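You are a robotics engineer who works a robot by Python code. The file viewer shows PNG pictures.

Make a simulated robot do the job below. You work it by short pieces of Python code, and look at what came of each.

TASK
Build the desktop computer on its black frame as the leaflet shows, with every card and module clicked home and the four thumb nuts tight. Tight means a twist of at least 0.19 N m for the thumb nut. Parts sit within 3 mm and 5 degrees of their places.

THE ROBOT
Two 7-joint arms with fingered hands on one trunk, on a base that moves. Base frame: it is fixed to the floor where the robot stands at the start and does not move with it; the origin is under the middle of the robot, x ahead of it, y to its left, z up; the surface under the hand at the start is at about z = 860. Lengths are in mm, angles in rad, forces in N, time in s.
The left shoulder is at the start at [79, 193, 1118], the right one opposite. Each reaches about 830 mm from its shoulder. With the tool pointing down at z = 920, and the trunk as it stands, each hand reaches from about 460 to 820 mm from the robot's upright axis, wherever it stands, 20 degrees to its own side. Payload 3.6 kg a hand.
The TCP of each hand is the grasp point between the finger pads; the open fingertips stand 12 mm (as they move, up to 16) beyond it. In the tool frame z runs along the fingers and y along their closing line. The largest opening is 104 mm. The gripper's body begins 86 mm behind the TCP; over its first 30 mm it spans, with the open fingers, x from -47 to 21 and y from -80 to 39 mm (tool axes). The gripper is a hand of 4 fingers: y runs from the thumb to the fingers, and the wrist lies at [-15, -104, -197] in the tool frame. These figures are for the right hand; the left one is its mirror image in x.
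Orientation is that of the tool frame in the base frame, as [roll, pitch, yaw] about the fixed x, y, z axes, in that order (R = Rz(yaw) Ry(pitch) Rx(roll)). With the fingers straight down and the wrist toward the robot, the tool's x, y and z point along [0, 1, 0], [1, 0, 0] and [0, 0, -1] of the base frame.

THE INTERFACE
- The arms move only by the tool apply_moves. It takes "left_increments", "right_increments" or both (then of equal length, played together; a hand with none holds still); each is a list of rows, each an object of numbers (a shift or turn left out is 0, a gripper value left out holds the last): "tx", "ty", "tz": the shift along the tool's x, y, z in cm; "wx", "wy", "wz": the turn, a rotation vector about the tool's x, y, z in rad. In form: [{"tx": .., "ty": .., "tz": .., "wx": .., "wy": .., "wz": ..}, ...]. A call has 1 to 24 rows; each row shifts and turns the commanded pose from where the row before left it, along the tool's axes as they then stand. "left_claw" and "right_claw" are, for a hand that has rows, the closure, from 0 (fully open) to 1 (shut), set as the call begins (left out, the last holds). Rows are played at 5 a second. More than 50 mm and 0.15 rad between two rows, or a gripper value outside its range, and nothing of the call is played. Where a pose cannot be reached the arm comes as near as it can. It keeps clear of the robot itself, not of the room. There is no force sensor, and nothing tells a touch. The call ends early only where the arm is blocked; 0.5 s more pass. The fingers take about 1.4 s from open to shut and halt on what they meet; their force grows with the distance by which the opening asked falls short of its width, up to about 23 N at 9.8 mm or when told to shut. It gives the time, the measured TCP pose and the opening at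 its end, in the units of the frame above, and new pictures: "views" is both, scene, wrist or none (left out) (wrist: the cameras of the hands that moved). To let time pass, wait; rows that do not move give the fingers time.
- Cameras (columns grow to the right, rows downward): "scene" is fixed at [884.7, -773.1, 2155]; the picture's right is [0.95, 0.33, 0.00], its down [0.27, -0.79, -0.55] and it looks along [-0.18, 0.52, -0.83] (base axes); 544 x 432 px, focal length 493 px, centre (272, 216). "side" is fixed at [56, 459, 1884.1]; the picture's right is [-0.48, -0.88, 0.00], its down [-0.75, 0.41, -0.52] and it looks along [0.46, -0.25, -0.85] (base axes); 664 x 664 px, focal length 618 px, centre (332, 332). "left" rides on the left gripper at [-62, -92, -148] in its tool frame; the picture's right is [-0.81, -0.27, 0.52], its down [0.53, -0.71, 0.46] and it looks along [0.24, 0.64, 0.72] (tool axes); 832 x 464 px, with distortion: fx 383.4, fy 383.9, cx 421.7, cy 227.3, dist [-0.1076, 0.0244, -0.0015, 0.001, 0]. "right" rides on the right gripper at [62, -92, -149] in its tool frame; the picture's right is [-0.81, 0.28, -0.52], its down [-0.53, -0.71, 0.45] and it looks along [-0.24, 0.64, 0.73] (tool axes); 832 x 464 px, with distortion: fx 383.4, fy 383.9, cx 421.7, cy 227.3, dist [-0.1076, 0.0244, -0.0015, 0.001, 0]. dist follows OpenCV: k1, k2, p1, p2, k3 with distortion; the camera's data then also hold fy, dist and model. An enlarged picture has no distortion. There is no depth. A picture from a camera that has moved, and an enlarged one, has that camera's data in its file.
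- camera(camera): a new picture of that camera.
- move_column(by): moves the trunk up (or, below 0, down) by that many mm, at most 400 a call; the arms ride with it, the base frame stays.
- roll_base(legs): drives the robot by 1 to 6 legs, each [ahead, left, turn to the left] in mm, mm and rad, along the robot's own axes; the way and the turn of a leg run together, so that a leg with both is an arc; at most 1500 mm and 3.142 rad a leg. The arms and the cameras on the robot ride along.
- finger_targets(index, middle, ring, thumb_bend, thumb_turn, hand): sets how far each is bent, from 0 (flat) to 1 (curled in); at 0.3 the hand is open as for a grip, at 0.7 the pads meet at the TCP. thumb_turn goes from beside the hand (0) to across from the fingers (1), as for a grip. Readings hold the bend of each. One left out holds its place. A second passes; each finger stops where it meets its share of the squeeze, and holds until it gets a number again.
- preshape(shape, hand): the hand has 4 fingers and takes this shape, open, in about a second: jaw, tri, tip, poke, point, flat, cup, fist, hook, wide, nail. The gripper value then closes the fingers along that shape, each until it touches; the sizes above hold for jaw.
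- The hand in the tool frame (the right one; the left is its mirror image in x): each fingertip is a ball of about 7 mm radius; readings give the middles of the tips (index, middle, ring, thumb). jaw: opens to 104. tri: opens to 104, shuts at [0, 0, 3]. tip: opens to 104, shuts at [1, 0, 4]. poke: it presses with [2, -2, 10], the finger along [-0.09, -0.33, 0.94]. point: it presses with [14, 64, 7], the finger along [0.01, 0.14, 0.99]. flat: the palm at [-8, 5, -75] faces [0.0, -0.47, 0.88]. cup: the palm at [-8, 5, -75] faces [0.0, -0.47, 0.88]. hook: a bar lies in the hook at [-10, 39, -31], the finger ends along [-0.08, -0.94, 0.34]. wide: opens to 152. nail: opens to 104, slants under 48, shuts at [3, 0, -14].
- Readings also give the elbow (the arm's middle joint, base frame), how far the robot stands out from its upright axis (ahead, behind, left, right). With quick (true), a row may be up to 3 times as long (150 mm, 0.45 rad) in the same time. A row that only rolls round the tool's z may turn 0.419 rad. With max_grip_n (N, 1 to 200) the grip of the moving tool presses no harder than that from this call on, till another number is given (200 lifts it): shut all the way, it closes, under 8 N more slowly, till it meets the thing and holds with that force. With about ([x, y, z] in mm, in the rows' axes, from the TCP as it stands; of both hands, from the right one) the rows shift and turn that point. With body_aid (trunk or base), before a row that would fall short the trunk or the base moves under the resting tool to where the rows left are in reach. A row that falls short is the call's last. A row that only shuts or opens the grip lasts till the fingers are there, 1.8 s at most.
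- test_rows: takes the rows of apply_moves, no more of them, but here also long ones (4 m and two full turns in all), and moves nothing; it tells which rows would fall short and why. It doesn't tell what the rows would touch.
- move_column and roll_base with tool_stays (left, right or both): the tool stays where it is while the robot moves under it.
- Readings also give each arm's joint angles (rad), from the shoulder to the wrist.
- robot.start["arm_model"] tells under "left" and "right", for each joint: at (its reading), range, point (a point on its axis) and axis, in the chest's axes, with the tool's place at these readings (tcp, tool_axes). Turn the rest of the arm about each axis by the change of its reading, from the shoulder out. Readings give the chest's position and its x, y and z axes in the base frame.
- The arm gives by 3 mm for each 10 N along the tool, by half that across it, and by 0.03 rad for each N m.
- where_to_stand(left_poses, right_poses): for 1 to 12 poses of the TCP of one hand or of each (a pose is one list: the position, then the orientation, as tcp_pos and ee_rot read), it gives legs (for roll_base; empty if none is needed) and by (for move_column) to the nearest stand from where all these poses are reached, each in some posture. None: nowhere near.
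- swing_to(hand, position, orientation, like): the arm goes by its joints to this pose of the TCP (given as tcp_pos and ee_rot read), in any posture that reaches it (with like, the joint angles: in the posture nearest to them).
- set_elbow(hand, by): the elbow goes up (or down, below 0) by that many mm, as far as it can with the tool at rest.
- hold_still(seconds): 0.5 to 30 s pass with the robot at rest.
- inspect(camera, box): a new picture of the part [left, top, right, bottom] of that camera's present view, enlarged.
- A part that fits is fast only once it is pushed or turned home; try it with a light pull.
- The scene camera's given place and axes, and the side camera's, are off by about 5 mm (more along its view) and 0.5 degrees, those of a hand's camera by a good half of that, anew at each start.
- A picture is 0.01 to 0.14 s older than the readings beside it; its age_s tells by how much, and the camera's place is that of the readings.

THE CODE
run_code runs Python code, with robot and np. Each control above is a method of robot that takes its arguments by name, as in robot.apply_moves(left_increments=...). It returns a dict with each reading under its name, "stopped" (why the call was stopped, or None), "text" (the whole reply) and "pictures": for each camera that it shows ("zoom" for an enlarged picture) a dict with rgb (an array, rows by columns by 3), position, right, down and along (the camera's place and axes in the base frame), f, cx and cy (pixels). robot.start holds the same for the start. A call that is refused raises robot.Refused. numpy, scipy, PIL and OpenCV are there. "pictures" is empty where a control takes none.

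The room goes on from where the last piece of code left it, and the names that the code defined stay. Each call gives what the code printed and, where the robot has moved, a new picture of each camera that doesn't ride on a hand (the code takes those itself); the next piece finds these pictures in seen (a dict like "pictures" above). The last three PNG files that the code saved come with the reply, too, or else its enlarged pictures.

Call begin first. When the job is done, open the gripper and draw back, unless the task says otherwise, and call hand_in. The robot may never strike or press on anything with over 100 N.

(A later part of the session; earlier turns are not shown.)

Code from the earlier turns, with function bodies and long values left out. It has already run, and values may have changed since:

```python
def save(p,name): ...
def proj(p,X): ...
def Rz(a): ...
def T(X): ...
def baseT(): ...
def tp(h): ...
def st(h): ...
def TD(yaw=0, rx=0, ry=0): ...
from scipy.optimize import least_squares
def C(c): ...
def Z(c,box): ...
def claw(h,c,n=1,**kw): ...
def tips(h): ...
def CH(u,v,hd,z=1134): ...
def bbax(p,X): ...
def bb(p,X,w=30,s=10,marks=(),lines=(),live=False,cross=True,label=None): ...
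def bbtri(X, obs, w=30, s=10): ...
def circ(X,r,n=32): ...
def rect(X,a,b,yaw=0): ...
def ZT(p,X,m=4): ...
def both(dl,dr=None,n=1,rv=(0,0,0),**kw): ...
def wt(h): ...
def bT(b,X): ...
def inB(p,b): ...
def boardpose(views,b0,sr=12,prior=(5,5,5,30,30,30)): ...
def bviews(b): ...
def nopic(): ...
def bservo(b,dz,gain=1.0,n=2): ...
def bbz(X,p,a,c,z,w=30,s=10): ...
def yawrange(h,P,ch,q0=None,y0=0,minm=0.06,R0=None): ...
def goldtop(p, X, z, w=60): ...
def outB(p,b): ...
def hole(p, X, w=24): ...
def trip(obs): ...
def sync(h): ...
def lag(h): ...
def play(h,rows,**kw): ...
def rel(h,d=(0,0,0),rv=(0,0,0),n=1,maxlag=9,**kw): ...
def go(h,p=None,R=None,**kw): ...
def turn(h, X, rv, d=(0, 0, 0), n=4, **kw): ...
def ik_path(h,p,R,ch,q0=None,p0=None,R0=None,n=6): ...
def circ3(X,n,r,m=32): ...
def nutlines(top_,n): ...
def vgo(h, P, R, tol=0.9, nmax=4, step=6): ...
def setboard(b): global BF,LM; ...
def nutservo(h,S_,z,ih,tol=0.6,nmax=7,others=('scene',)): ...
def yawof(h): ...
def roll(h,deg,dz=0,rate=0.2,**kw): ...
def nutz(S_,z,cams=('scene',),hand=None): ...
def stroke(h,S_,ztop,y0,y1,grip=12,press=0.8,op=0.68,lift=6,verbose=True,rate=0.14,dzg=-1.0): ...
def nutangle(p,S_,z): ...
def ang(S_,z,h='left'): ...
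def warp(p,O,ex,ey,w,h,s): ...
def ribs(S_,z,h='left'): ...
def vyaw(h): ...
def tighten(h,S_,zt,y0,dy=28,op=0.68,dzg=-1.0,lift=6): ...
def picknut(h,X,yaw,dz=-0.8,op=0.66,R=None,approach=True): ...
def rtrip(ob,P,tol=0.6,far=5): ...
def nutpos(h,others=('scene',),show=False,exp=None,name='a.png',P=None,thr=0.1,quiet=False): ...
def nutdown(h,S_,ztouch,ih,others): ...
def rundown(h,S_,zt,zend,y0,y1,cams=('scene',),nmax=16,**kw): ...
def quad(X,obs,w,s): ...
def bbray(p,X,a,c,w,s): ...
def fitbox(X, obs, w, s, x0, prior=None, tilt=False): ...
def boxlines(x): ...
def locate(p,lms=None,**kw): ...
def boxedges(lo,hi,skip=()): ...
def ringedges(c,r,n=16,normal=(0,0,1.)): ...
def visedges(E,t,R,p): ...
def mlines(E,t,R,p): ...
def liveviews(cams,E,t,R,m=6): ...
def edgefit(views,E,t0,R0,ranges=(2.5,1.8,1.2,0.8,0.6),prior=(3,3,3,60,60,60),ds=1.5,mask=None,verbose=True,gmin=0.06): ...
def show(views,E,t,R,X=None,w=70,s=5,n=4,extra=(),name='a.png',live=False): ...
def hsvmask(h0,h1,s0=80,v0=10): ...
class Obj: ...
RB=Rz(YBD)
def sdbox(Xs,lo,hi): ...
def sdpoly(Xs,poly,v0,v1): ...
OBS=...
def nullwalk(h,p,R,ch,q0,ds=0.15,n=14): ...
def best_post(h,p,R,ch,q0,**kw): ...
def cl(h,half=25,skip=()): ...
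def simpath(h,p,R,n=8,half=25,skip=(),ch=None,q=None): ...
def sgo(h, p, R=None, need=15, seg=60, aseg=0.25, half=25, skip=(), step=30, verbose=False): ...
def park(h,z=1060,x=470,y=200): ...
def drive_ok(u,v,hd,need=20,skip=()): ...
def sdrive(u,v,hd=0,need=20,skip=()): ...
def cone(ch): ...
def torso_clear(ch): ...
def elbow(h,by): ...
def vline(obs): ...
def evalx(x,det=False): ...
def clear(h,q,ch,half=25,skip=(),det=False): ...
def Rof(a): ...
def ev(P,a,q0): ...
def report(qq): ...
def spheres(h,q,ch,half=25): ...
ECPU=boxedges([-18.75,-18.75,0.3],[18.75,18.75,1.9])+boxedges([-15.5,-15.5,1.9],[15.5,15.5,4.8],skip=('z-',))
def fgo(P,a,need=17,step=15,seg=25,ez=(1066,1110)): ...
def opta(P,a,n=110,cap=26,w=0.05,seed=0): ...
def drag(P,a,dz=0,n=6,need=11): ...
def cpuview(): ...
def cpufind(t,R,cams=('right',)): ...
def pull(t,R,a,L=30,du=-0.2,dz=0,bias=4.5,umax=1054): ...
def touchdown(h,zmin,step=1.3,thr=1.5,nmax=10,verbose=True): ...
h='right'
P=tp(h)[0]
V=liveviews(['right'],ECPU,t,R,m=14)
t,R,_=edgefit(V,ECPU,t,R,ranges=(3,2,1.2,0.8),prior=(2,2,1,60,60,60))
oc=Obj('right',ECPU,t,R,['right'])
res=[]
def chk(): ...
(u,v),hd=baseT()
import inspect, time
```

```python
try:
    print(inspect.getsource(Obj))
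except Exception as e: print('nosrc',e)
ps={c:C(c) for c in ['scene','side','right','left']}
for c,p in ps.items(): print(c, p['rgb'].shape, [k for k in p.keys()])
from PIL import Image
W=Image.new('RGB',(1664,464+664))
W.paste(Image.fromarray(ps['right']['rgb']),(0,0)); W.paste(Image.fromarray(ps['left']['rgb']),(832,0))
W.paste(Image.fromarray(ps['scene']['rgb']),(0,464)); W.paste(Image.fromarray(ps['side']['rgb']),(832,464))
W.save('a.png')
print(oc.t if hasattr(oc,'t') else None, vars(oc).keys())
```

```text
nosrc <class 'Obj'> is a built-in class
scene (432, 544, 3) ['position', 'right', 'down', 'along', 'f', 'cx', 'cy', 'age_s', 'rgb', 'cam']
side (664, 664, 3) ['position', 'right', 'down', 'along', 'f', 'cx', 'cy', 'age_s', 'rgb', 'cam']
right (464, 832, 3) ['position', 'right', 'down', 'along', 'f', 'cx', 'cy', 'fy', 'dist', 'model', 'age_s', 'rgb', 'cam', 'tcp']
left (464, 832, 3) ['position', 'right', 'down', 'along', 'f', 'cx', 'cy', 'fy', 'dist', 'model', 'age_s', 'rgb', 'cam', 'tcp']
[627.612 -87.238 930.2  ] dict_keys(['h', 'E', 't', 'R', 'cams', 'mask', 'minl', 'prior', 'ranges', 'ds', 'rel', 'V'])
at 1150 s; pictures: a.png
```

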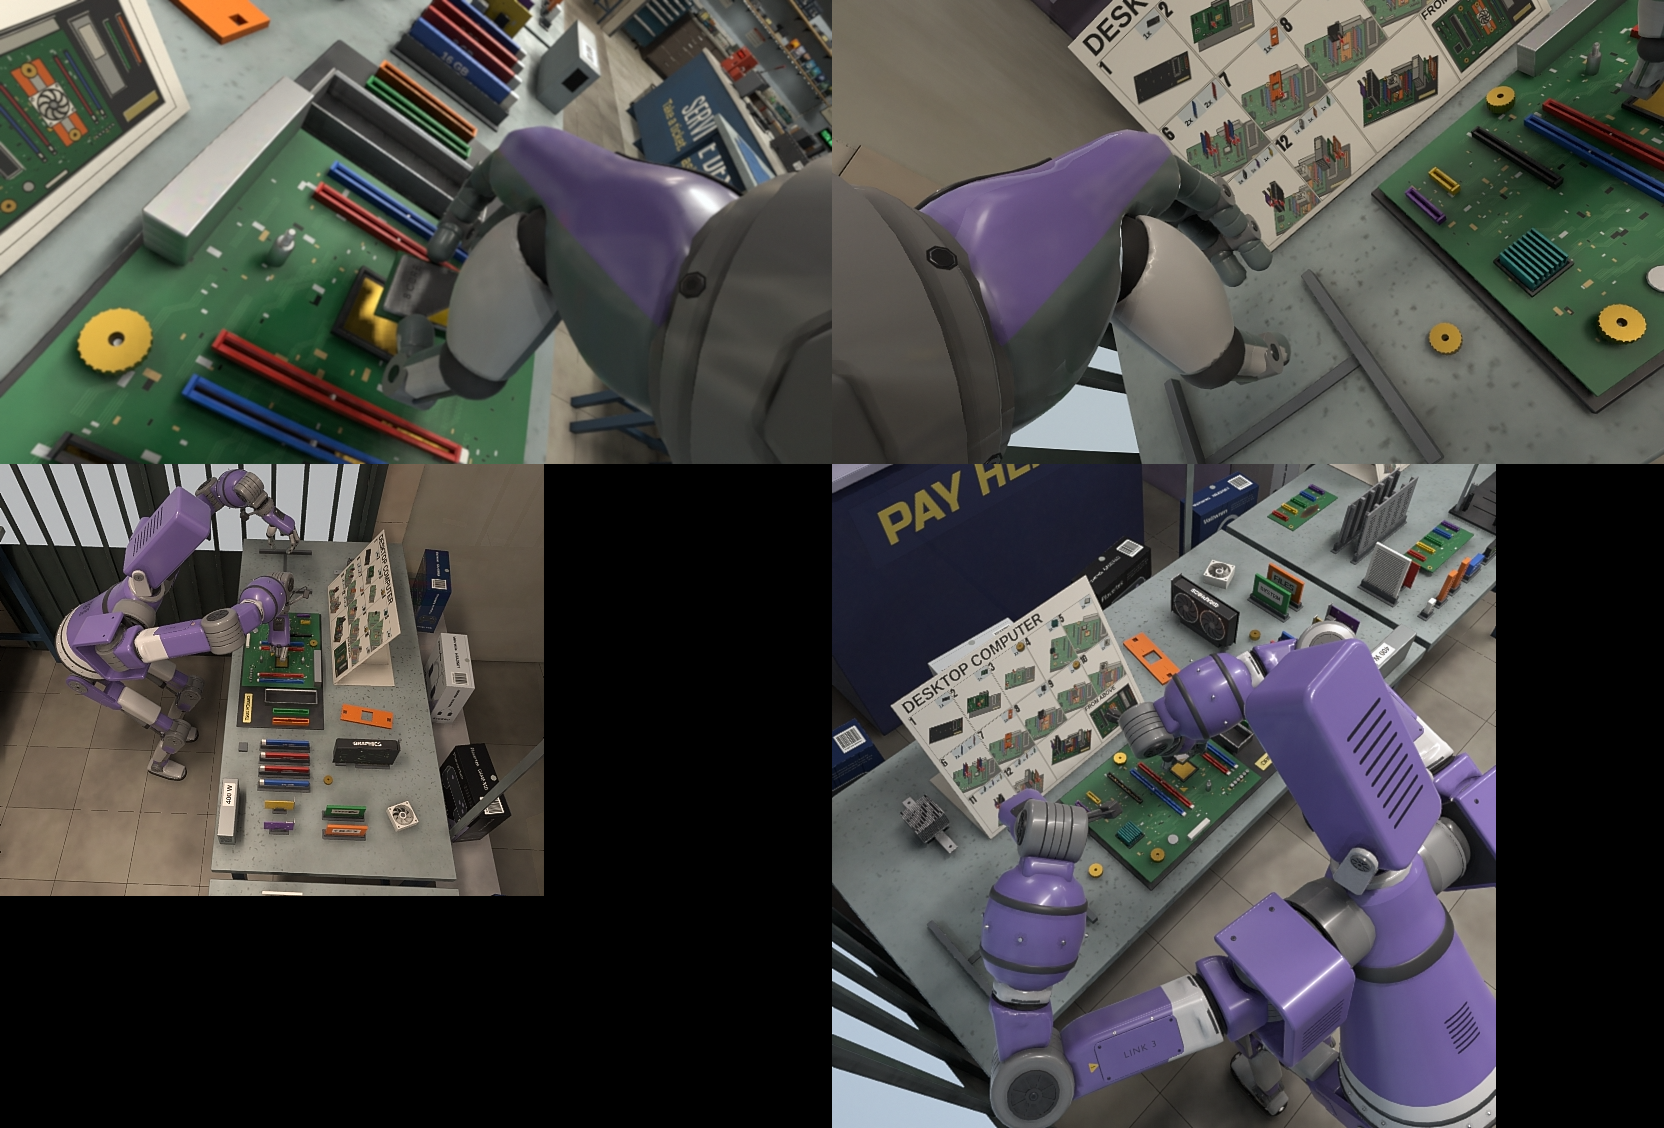

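```python
print(cl('left'), st('left').keys() if isinstance(st('left'),dict) else st('left'))
r=sgo('left',np.array([545,130,1000.]),TD(-55))
print(tp('left'), cl('left'))
chk()
p=C('left'); save(p,'a.png')
```

```text
left uvz [ 617.6  236.1 1061.5] rpy [ 0.5  0.  -9.8] w 35.2 q [ 1.93  1.39 -0.67  2.17  1.47 -1.69  0.7 ] elb [ 380.  457. 1094.]
left uvz [ 617.6  236.1 1061.5] rpy [ 0.5  0.  -9.8] w 35.2 q [ 1.93  1.39 -0.67  2.17  1.47 -1.69  0.7 ] elb [ 380.  457. 1094.]
(32, 'fence', 5) None
(array([546.45 , 130.105, 998.3  ]), array([[ 0.816,  0.578,  0.002],
       [ 0.578, -0.816, -0.002],
       [ 0.001,  0.003, -1.   ]])) (32, 'fence', 5)
at 1154 s; pictures: scene, side, a.png
```

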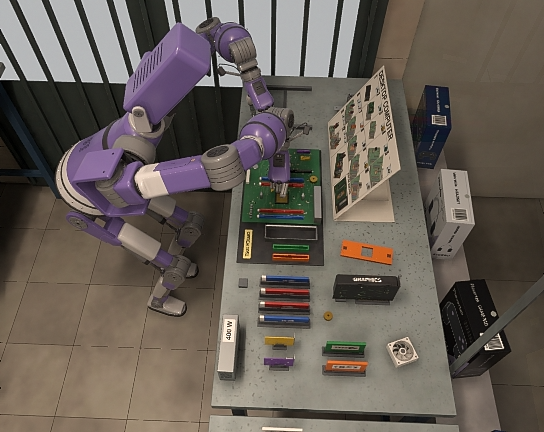

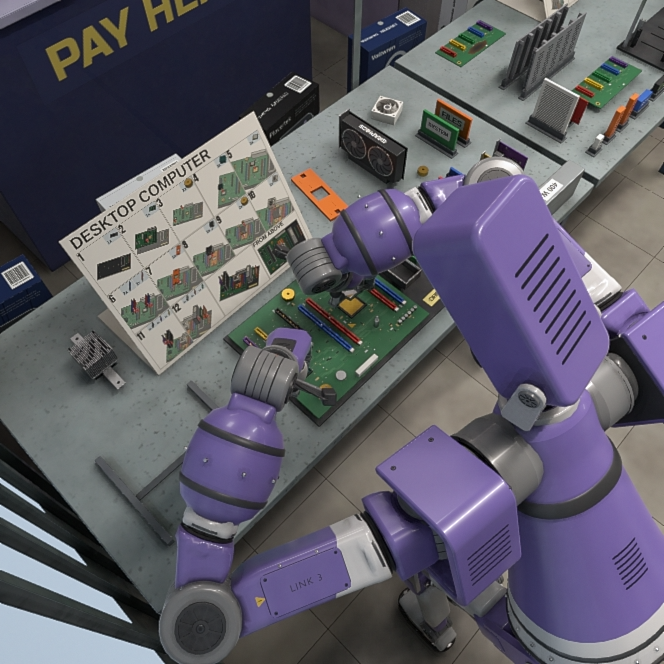

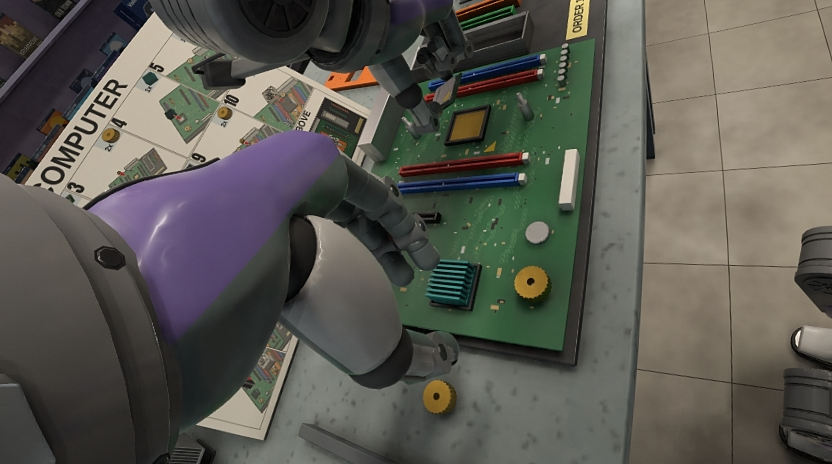

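```python
pl=locate(C('left')); pr=locate(C('right'))
X=np.array([627.6,-89,925.])
z1=Z('left',[400,60,500,160]); z2=Z('right',[350,220,490,360])
print(z1['rgb'].shape,z2['rgb'].shape, z1.keys())
a=Image.fromarray(z1['rgb']); b=Image.fromarray(z2['rgb'])
W=Image.new('RGB',(a.width+b.width,max(a.height,b.height))); W.paste(a,(0,0)); W.paste(b,(a.width,0)); W.save('a.png')
print(tips('right'))
print(len(ECPU), np.array(ECPU).shape)
```

```text
(461, 832, 3) (461, 832, 3) dict_keys(['position', 'right', 'down', 'along', 'f', 'cx', 'cy', 'age_s', 'rgb', 'cam', 'tcp'])
[[  1.9  22.2 -12.9]
 [ -8.9  -3.1 -56.6]
 [-24.7  -5.5 -64.3]
 [  1.1 -25.  -14.6]]
Traceback (most recent call last):
  File "code126", line 8, in <module>
    print(len(ECPU), np.array(ECPU).shape)
                     ~~~~~~~~^^^^^^
ValueError: setting an array element with a sequence. The requested array has an inhomogeneous shape after 2 dimensions. The detected shape was (20, 3) + inhomogeneous part.
at 1154 s; pictures: a.png
```

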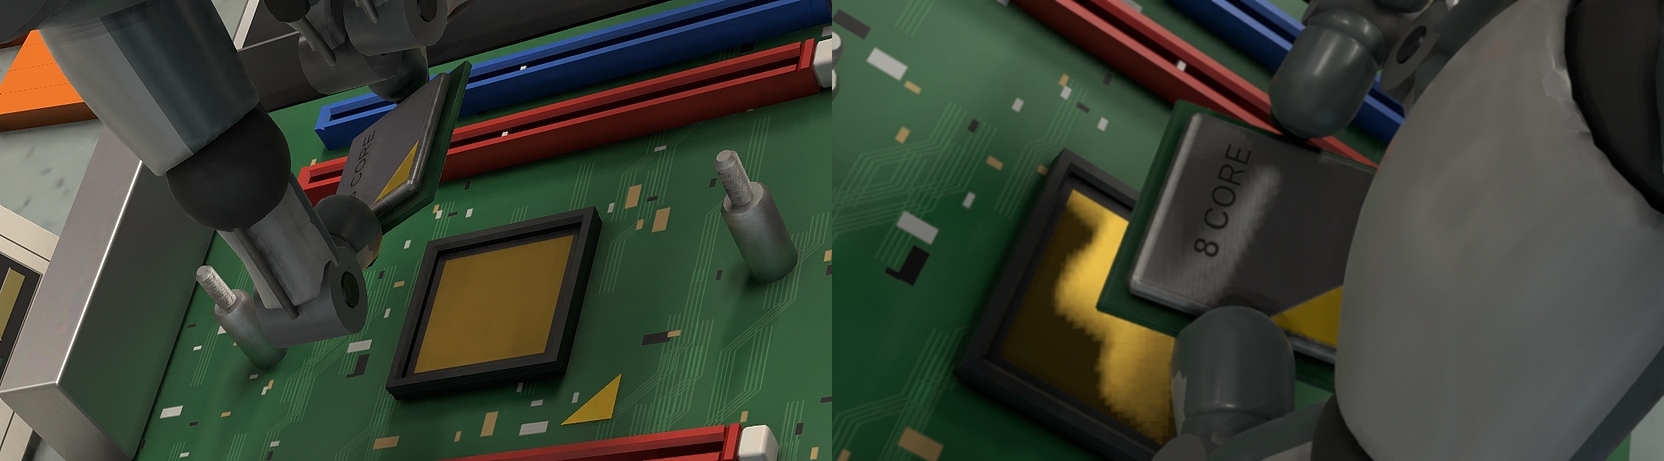

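```python
import types
fs=[(k,v) for k,v in globals().items() if isinstance(v,types.FunctionType)]
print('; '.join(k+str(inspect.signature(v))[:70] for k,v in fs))
print(ECPU[:3]); print(oc.R, oc.prior, oc.cams, oc.ranges)
nopic()
```

```text
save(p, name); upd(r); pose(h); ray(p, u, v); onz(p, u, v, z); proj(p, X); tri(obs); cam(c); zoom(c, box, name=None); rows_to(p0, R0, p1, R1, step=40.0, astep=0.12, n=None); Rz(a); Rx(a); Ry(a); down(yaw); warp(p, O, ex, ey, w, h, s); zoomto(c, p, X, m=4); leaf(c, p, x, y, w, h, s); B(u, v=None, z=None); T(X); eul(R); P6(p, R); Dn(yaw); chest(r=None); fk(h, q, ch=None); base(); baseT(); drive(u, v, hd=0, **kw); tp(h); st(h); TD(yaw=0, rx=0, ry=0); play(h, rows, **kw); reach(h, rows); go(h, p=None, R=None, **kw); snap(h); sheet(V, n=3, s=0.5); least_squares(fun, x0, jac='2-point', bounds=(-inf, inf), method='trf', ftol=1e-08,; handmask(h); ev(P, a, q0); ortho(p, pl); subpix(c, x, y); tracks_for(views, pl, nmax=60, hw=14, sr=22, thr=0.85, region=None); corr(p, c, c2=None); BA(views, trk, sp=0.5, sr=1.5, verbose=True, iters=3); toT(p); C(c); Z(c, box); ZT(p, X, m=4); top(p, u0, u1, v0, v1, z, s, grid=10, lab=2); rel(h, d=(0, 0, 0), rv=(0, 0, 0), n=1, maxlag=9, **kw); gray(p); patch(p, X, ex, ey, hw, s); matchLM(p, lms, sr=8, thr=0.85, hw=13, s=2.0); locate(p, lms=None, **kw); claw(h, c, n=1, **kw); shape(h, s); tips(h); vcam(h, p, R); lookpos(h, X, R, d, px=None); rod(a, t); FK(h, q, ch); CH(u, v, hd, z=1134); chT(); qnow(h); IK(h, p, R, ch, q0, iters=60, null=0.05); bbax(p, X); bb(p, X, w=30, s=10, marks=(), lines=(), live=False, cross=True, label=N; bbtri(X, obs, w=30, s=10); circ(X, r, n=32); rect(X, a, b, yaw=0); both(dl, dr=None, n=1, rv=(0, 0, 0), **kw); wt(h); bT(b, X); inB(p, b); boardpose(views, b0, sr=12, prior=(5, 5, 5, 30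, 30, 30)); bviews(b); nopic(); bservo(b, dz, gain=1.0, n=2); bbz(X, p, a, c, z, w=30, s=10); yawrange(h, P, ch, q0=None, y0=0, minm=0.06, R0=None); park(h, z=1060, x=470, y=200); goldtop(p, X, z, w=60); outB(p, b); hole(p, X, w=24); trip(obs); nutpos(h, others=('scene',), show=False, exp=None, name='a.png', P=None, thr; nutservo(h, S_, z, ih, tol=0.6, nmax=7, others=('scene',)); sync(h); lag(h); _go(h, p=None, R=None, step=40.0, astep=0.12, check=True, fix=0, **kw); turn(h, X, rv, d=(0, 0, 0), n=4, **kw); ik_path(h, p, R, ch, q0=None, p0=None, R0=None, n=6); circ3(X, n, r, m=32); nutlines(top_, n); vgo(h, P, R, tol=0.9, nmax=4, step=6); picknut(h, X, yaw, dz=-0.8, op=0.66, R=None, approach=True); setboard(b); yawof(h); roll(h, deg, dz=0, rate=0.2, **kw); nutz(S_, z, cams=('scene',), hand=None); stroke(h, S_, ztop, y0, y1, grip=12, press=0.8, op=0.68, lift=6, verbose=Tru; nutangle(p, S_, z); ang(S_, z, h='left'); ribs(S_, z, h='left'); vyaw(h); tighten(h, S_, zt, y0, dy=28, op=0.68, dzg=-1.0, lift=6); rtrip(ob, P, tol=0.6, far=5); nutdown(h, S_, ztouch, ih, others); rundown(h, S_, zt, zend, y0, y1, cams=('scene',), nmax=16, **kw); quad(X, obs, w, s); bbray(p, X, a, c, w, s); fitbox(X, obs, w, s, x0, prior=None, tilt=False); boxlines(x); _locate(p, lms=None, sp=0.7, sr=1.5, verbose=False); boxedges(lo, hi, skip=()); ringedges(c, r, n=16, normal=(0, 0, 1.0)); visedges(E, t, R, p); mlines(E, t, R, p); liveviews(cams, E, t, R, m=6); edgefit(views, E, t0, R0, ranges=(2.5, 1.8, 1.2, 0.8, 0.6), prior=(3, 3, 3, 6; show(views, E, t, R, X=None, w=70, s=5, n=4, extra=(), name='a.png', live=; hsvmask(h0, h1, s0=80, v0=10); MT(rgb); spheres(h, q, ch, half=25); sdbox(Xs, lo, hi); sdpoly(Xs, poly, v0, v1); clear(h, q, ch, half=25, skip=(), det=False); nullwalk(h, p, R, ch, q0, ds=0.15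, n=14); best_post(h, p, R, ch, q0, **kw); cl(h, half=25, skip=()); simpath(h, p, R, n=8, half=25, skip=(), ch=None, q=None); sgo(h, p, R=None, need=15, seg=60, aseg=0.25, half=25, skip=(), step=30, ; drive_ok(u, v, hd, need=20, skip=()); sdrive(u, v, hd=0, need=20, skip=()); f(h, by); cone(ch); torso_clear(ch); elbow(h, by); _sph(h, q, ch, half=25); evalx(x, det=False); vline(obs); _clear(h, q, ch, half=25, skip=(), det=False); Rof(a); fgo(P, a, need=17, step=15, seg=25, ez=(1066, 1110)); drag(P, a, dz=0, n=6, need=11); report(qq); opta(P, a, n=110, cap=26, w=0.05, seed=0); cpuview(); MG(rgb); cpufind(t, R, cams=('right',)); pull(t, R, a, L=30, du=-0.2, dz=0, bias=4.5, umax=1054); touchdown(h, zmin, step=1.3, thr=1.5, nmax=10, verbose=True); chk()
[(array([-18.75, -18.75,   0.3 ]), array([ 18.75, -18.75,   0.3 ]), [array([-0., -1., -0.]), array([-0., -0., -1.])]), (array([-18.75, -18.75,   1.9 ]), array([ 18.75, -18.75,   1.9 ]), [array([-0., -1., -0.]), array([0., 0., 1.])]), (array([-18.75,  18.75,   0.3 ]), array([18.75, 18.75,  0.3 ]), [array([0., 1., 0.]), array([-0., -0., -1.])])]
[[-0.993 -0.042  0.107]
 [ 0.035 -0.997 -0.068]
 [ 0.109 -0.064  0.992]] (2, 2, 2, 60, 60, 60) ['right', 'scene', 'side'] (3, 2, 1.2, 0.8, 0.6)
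at 1154 s; pictures: none, as the robot has not moved
```

```python
from scipy.spatial.transform import Rotation as Ro
def pnp(obs,t0,R0,prior=(100,100,100,1000,1000,1000)):
    def f(x):
        R=Ro.from_rotvec(x[3:]).as_matrix()@R0; t=t0+x[:3]; r=[]
        for p,M,px in obs:
            r+=list(np.ravel(proj(p,t+R@np.array(M,float)))[:2]-np.array(px,float))
        return np.r_[r,x[:3]/np.array(prior[:3]),np.degrees(x[3:])/np.array(prior[3:])]
    s=least_squares(f,np.zeros(6)); x=s.x
    return t0+x[:3],Ro.from_rotvec(x[3:]).as_matrix()@R0,s.fun[:-6].reshape(-1,2)
R0=TD(0)@np.eye(3); R0=np.eye(3)
obs=[(z2,(18.75,-18.75,1.9),(347,100)),(z2,(18.75,18.75,1.9),(266,302)),(z2,(15.5,-15.5,4.8),(366,114)),(z2,(15.5,15.5,4.8),(297,281)),
(z1,(-18.75,-18.75,1.9),(467,62)),(z1,(-18.75,18.75,1.9),(428,193)),(z1,(-15.5,-15.5,4.8),(443,75)),(z1,(-15.5,15.5,4.8),(410,187))]
t,R,res=pnp(obs,np.array([627,-88,930.]),R0)
print(t,Ro.from_matrix(R).as_euler('xyz',degrees=True),res)
Rc=R@np.diag([-1,-1,1.])
V=[z1,z2]
out=edgefit(V,ECPU,t,Rc,ranges=(1.5,1,0.7,0.5),prior=(3,3,3,60,60,60))
print(out)
```

```text
[626.156 -87.558 928.551] [ 1.373 23.392 -0.534] [[ 0.453  0.246]
 [-0.473  2.477]
 [-2.372 -3.016]
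 [ 0.828  0.29 ]
 [ 2.239 -0.627]
 [-2.04   4.264]
 [ 2.284 -2.572]
 [-1.059 -2.725]]
fit [626.31 -87.76 928.61] rpy [  -0.59  -23.53 -179.79] [141, 104] inl 224
(array([626.313, -87.758, 928.608]), array([[-0.917, -0.001,  0.399],
       [-0.003, -1.   , -0.009],
       [ 0.399, -0.009,  0.917]]), 224)
at 1154 s; pictures: none, as the robot has not moved
```

```python
ESOC=boxedges((-22.15,-22.15,-5),(22.15,22.15,0))
ESOC=[e for e in ESOC if e[0][2]>-1 and e[1][2]>-1]
SC=np.array([627.62,-90.27,884.0])
Vs=liveviews(['right','left'],ESOC,SC,RB)
o=edgefit(Vs,ESOC,SC,RB,ranges=(1.5,1,0.7,0.5),prior=(3,3,3,1,1,60)); print(o)
oc.cams=['right','left']; oc.t,oc.R=out[0],out[1]; oc.ranges=(2,1.4,1,0.7,0.5); oc.grab()
print(oc.look())
show(Vs,ESOC,o[0],o[1],w=70,s=8,n=2,name='b.png')
oc.show(dz=2,w=60,sc=9,n=2)
```

```text
fit [627.79 -90.62 883.86] rpy [-0.    0.   -0.97] [76, 116] inl 180
(array([627.789, -90.617, 883.856]), array([[ 1.   ,  0.017,  0.   ],
       [-0.017,  1.   ,  0.   ],
       [-0.   , -0.   ,  1.   ]]), 180)
obj [626.92 -87.47 928.47] rpy [  0.21 -22.22 179.67] inl 203 slip [ 0.6  0.3 -0.1] lag [ 0.2 -0.2  0.1]
[626.92  -87.466 928.469]
at 1154 s; pictures: b.png, a.png
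```

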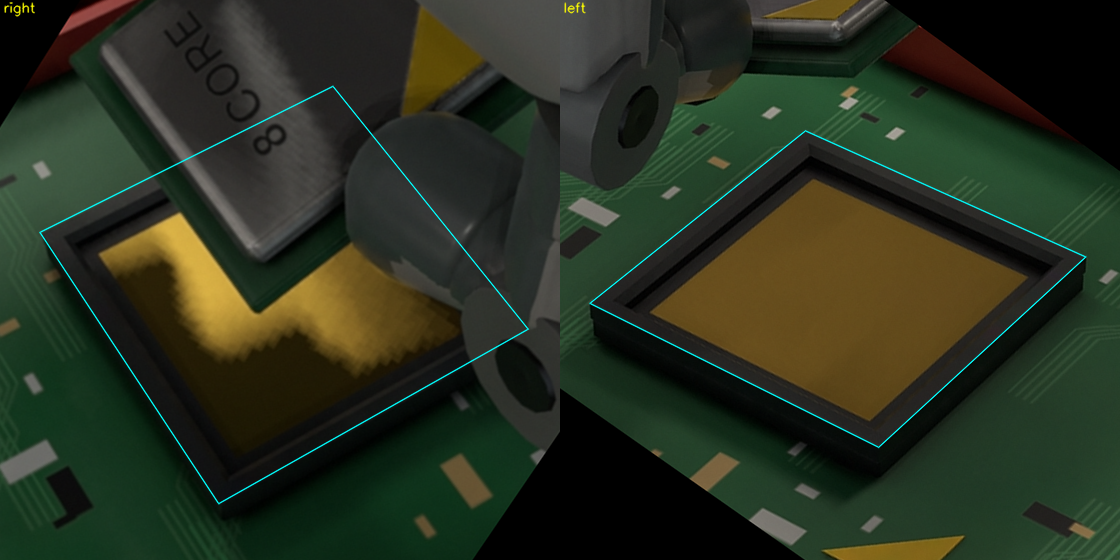

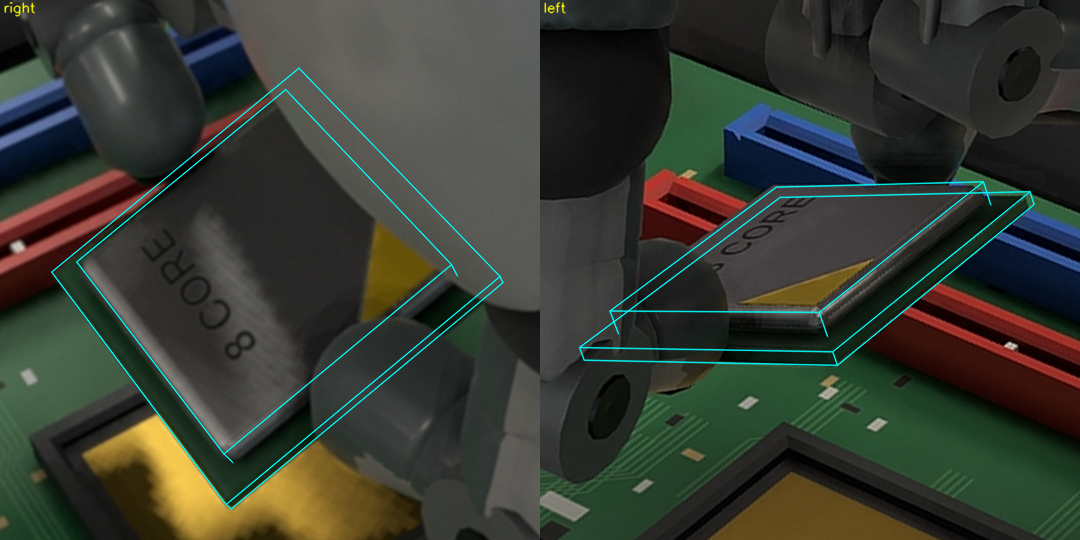

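```python
SC=np.array([627.7,-90.45,884.0])
oc.move(np.array([0.2,-3.0,-15]),rv=(0,0,np.radians(-0.6)),n=3); chk(); oc.look()
d=np.array([627.1,-90.45,897.0])-oc.t
oc.move(d,n=4); chk(); oc.look()
oc.show(dz=0,w=70,sc=9,n=2)
print(tp('right')[0], lag('right'))
```

```text
obj [627.12 -89.36 914.4 ] rpy [  1.16 -21.33 178.99] inl 207 slip [0.1 0.9 0. ] lag [ 1.3 -0.6  0.9]
obj [626.34 -89.6  896.46] rpy [  1.9  -20.31 179.12] inl 207 slip [0.1 0.4 0.2] lag [-1.6 -0.8  0.5]
[625.716 -92.904 893.6  ] [-1.635 -0.844  0.494]
at 1156 s; pictures: scene, side, a.png
```

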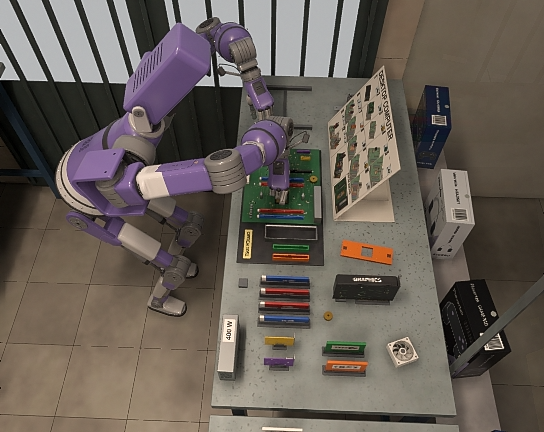

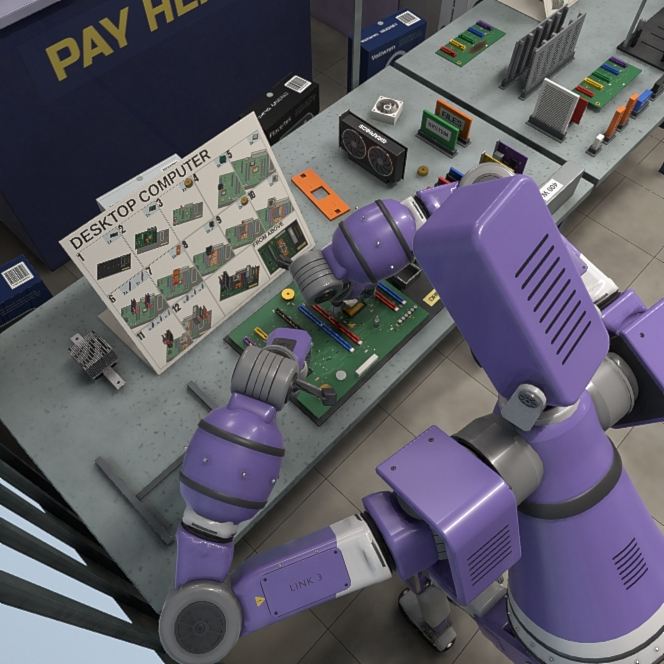

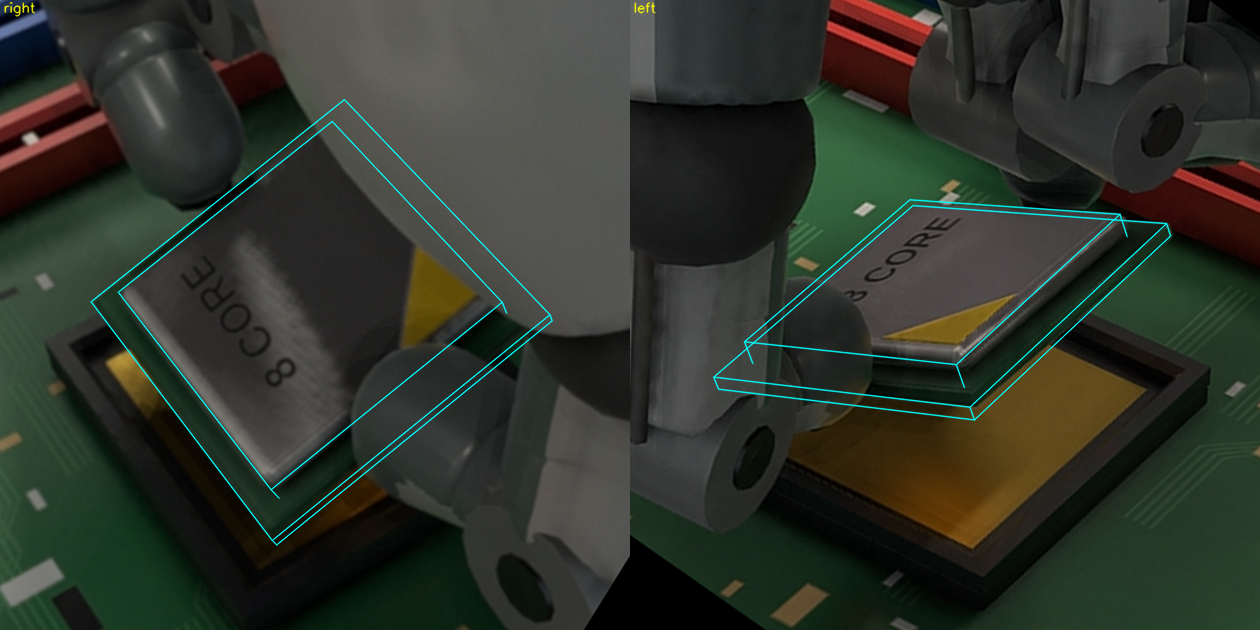

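```python
for zt in (892.5,889.5):
    d=np.array([627.2,-90.45,zt])-oc.t; d[:2]*=0.7
    oc.move(d,n=2); chk(); oc.look()
oc.show(dz=0,w=70,sc=9,n=2,extra=())
print(tp('right')[0], lag('right'))
```

```text
obj [628.48 -91.08 893.04] rpy [  2.28 -20.47 179.1 ] inl 209 slip [-0.1 -0.2 -0.2] lag [ 1.3 -1.2 -0.1]
obj [627.64 -91.04 889.39] rpy [  2.28 -19.05 179.1 ] inl 237 slip [0.  0.  0.1] lag [ 0.2 -0.7  0.2]
[627.297 -92.892 885.8  ] [ 0.236 -0.665  0.193]
at 1158 s; pictures: scene, side, a.png
```

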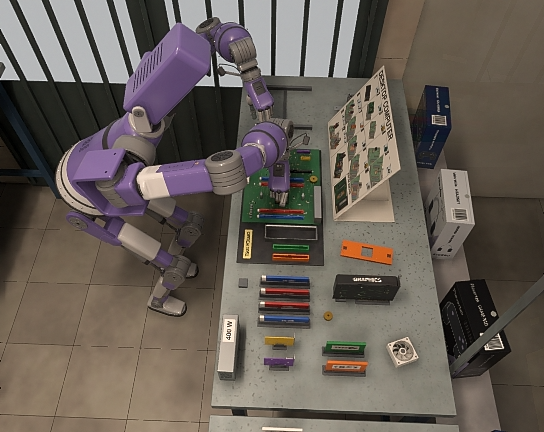

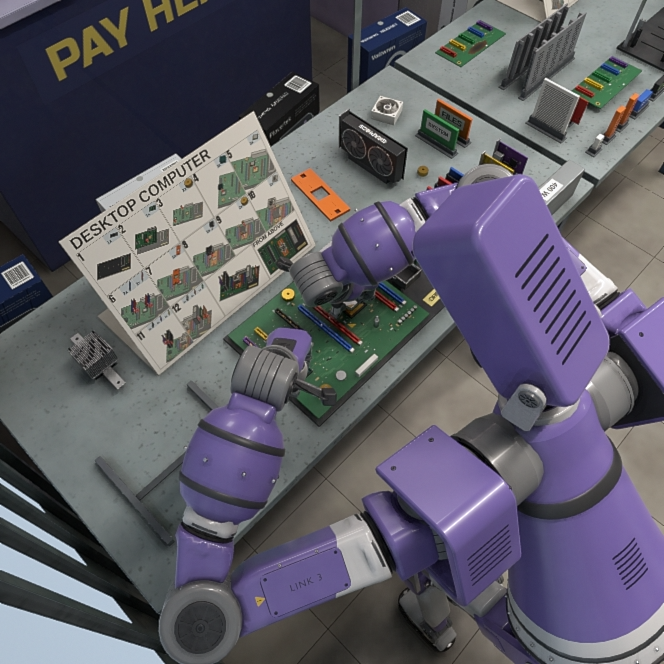

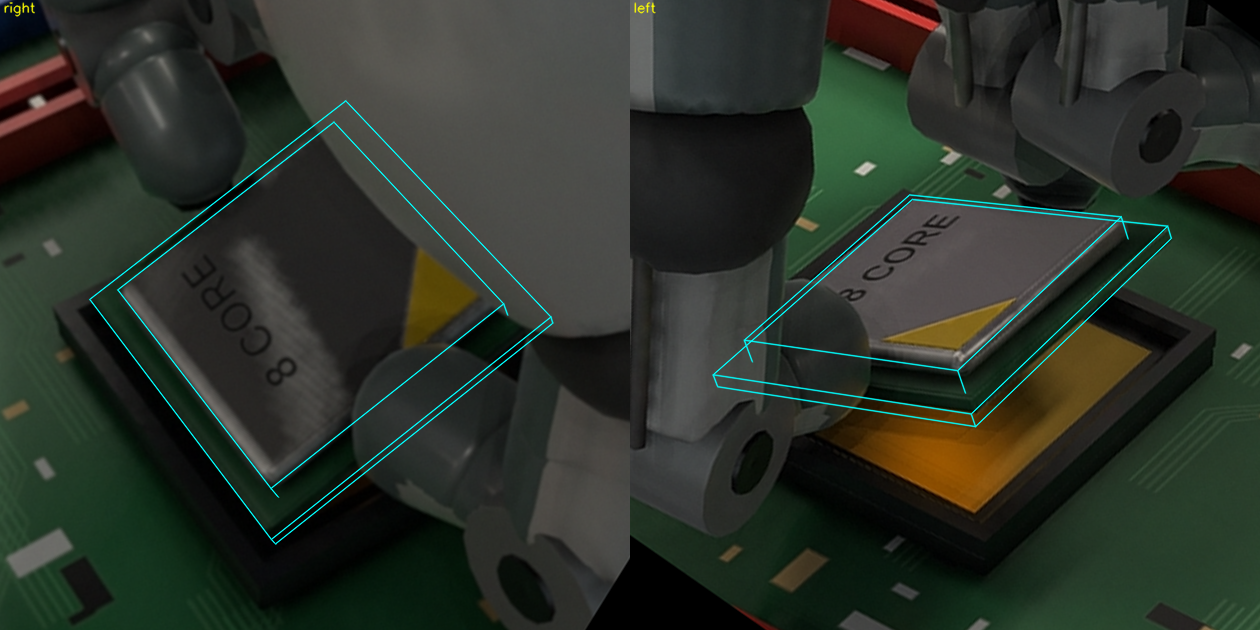

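```python
def pnpbb(obs,X,w,s,t0,R0,prior=(100,100,100,1000,1000,1000)):
    rays=[(bbray(p,X,a,c,w,s),np.array(M,float)) for p,M,(a,c) in obs]
    def f(x):
        R=Ro.from_rotvec(x[3:]).as_matrix()@R0; t=t0+x[:3]; r=[]
        for (o,d),M in rays:
            e=t+R@M-o; r+=list(e-d*(e@d))
        return np.r_[r,0.3*x[:3]/np.array(prior[:3]),0.3*np.degrees(x[3:])/np.array(prior[3:])]
    s_=least_squares(f,np.zeros(6)); x=s_.x
    return t0+x[:3],Ro.from_rotvec(x[3:]).as_matrix()@R0,np.linalg.norm(s_.fun[:-6].reshape(-1,3),axis=1)
print(bbray(oc.V[0],oc.t,315,315,70,9))
vr,vl=oc.V
obs=[(vr,(18.75,-18.75,1.9),(97,300)),(vr,(18.75,18.75,1.9),(276,537)),(vr,(15.5,-15.5,4.8),(126,290)),(vr,(15.5,15.5,4.8),(272,478)),
(vl,(-18.75,-18.75,1.9),(537,228)),(vl,(-18.75,18.75,1.9),(342,400)),(vl,(-15.5,-15.5,4.8),(490,217)),(vl,(-15.5,15.5,4.8),(330,350)),(vl,(15.5,-15.5,4.8),(282,203))]
try:
    t,R,res=pnpbb(obs,oc.t,70,9,oc.t,np.eye(3)); print(t,Ro.from_matrix(R).as_euler('xyz',degrees=True),res)
except Exception as e: print(e)
nopic()
```

```text
(array([627.635, -91.041, 889.39 ]), array([-0.352, -0.507, -0.787]))
[627.277 -90.548 890.372] [ 1.557 20.19  -0.327] [0.343 0.377 0.274 0.399 0.35  0.403 0.441 0.543 0.317]
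at 1158 s; pictures: none, as the robot has not moved
```

```python
def two(X,w=70,s=9,cams=('right','left'),lines=(),name='a.png'):
    ims=[]
    for c in cams:
        p=C(c)
        if c in('right','left'): p=locate(p)
        ims.append(bb(p,X,w,s,lines=lines,live=True,cross=False,label=c))
    return ims
for i in range(2):
    rel('right',(0,0,-2.0),n=2); chk(); print(tp('right')[0],lag('right'),tips('right')[[0,3]])
ims=two(np.array([627.7,-90.45,886.]))
print(type(ims[0]))
```

```text
[628.662 -93.546 883.3  ] [ 1.605 -1.317 -0.307] [[  1.9  22.2 -12.9]
 [  1.1 -25.  -14.6]]
[627.204 -93.177 880.8  ] [ 0.152 -0.947 -0.807] [[  1.9  22.2 -12.9]
 [  1.1 -25.  -14.6]]
<class 'numpy.ndarray'>
at 1159 s; pictures: scene, side, 2709_zoom.png, 2711_zoom.png
```

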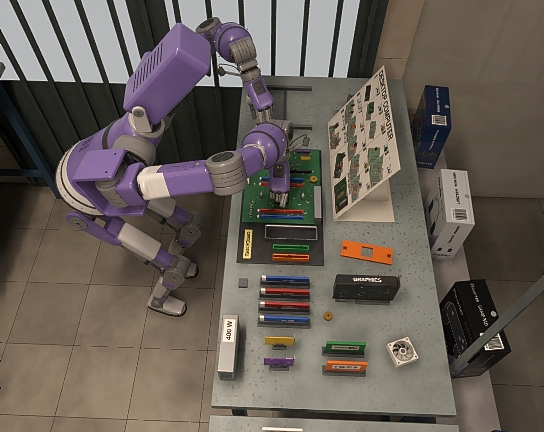

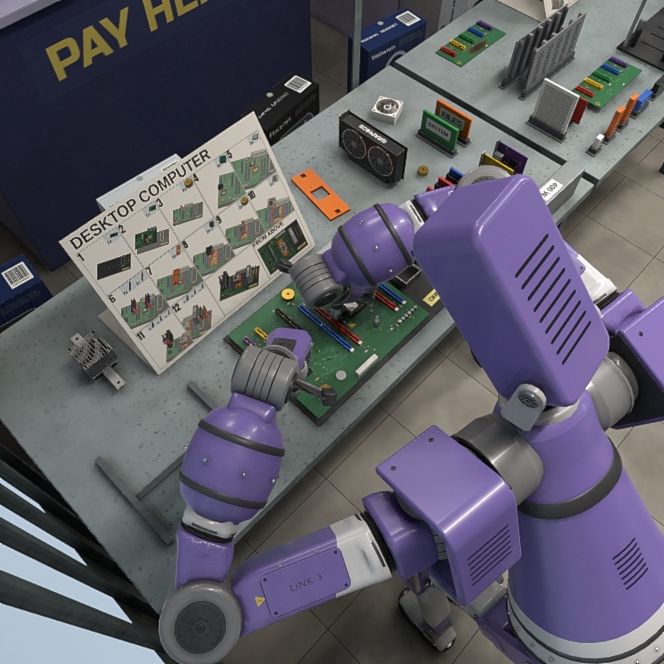

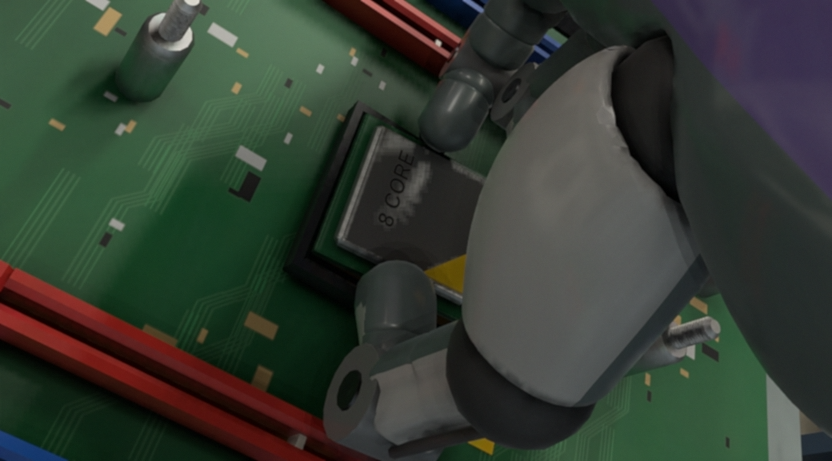

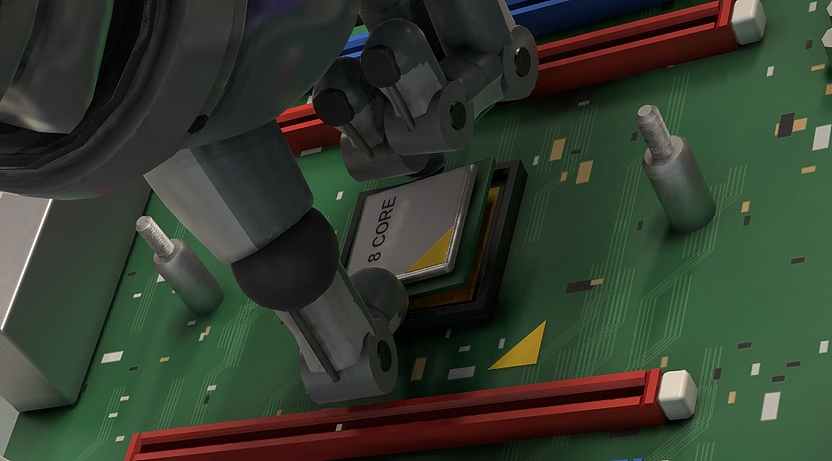

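```python
def row(ims,name='a.png',n=None):
    n=n or len(ims); h=max(i.shape[0] for i in ims); w=max(i.shape[1] for i in ims)
    W=np.zeros((h*((len(ims)+n-1)//n),w*n,3),np.uint8)
    for k,i in enumerate(ims): W[(k//n)*h:(k//n)*h+i.shape[0],(k%n)*w:(k%n)*w+i.shape[1]]=i[...,:3]
    Image.fromarray(W).save(name)
for i in range(2):
    rel('right',(0,0,-1.3),n=1); chk(); print(tp('right')[0],lag('right'),tips('right')[[0,3]])
row(two(np.array([627.7,-90.45,886.])))
```

```text
[627.135 -92.419 879.8  ] [ 0.085 -0.187 -0.507] [[  2.6  21.5 -14.1]
 [  1.1 -25.  -14.6]]
[627.135 -92.419 879.6  ] [ 0.088 -0.186  0.593] [[  2.6  21.5 -14.1]
 [  1.1 -25.  -14.6]]
at 1160 s; pictures: scene, side, a.png
```

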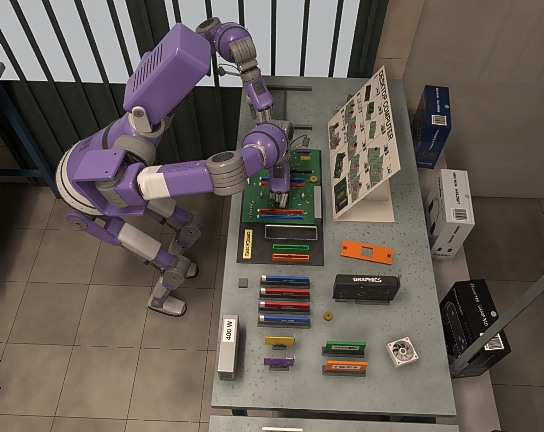

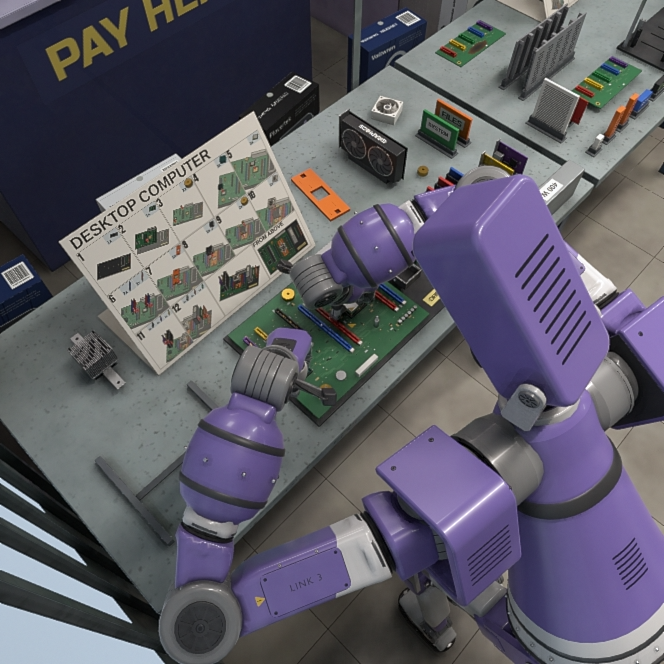

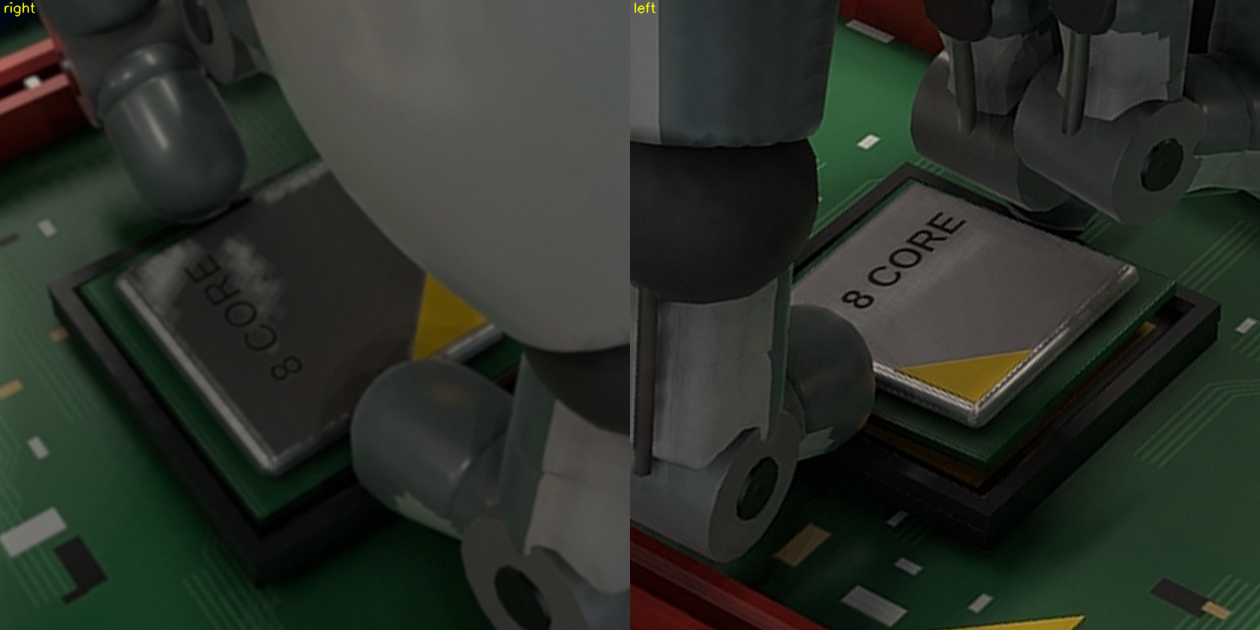

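```python
claw('right',0.555,n=3)
print(tips('right')[[0,3]], wt('right'), lag('right'))
row(two(np.array([627.7,-90.45,886.])))
```

```text
[[  1.4  31.2 -13.9]
 [  0.9 -31.  -16. ]] [[ 627.4 -124.8  891.6]
 [ 616.9  -89.8  925.4]
 [ 602.1  -85.4  933.5]
 [ 628.5  -62.6  893.3]] [-0.218 -1.453 -1.507]
at 1162 s; pictures: scene, side, a.png
```

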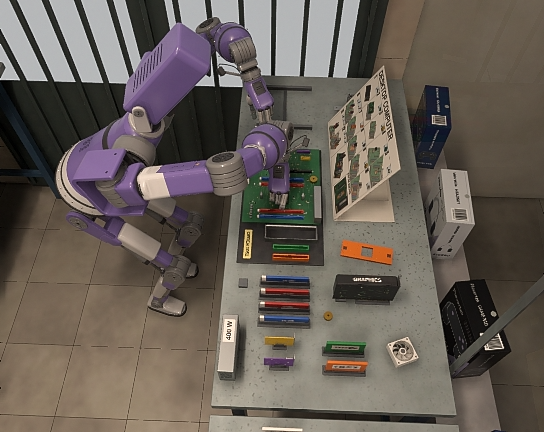

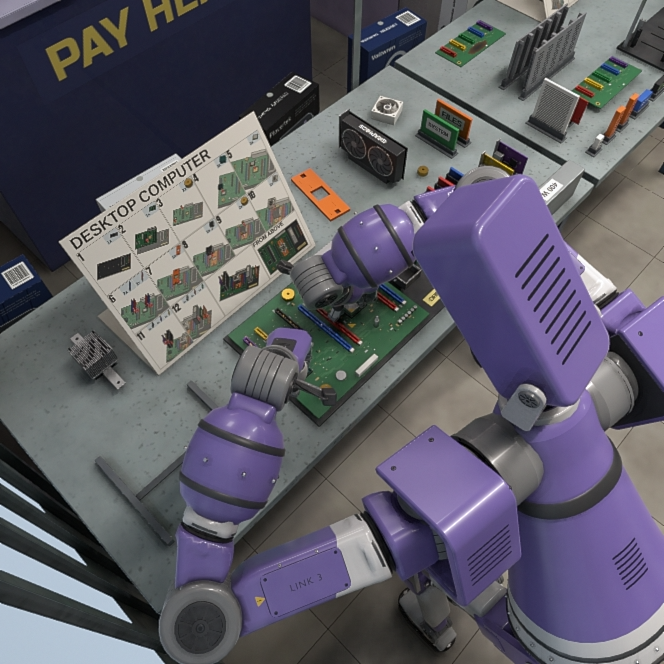

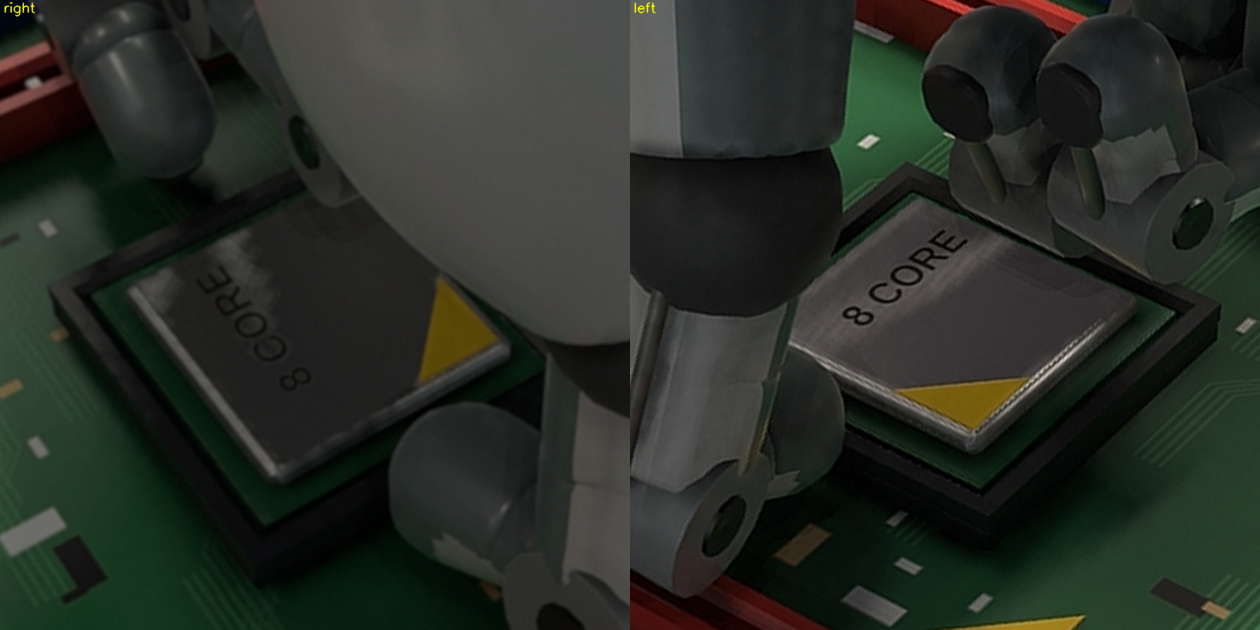

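```python
rel('right',(0,0,12),n=2); rel('right',(0,0,40),n=2)
ECT=[e for e in ECPU if e[0][2]>1.5 and e[1][2]>1.5]
t0=np.array([627.7,-90.45,881.8]); R0=RB@np.diag([-1,-1,1.])
V=liveviews(['right','left','side'],ECT,t0,R0)
o=edgefit(V,ECT,t0,R0,ranges=(1.2,0.8,0.6,0.5)); 
show(V,ECT,o[0],o[1],w=70,s=8,n=3)
```

```text
fit [627.56 -90.36 881.46] rpy [ -0.8   -0.65 178.78] [145, 181, 161] inl 480
at 1163 s; pictures: scene, side, a.png
```

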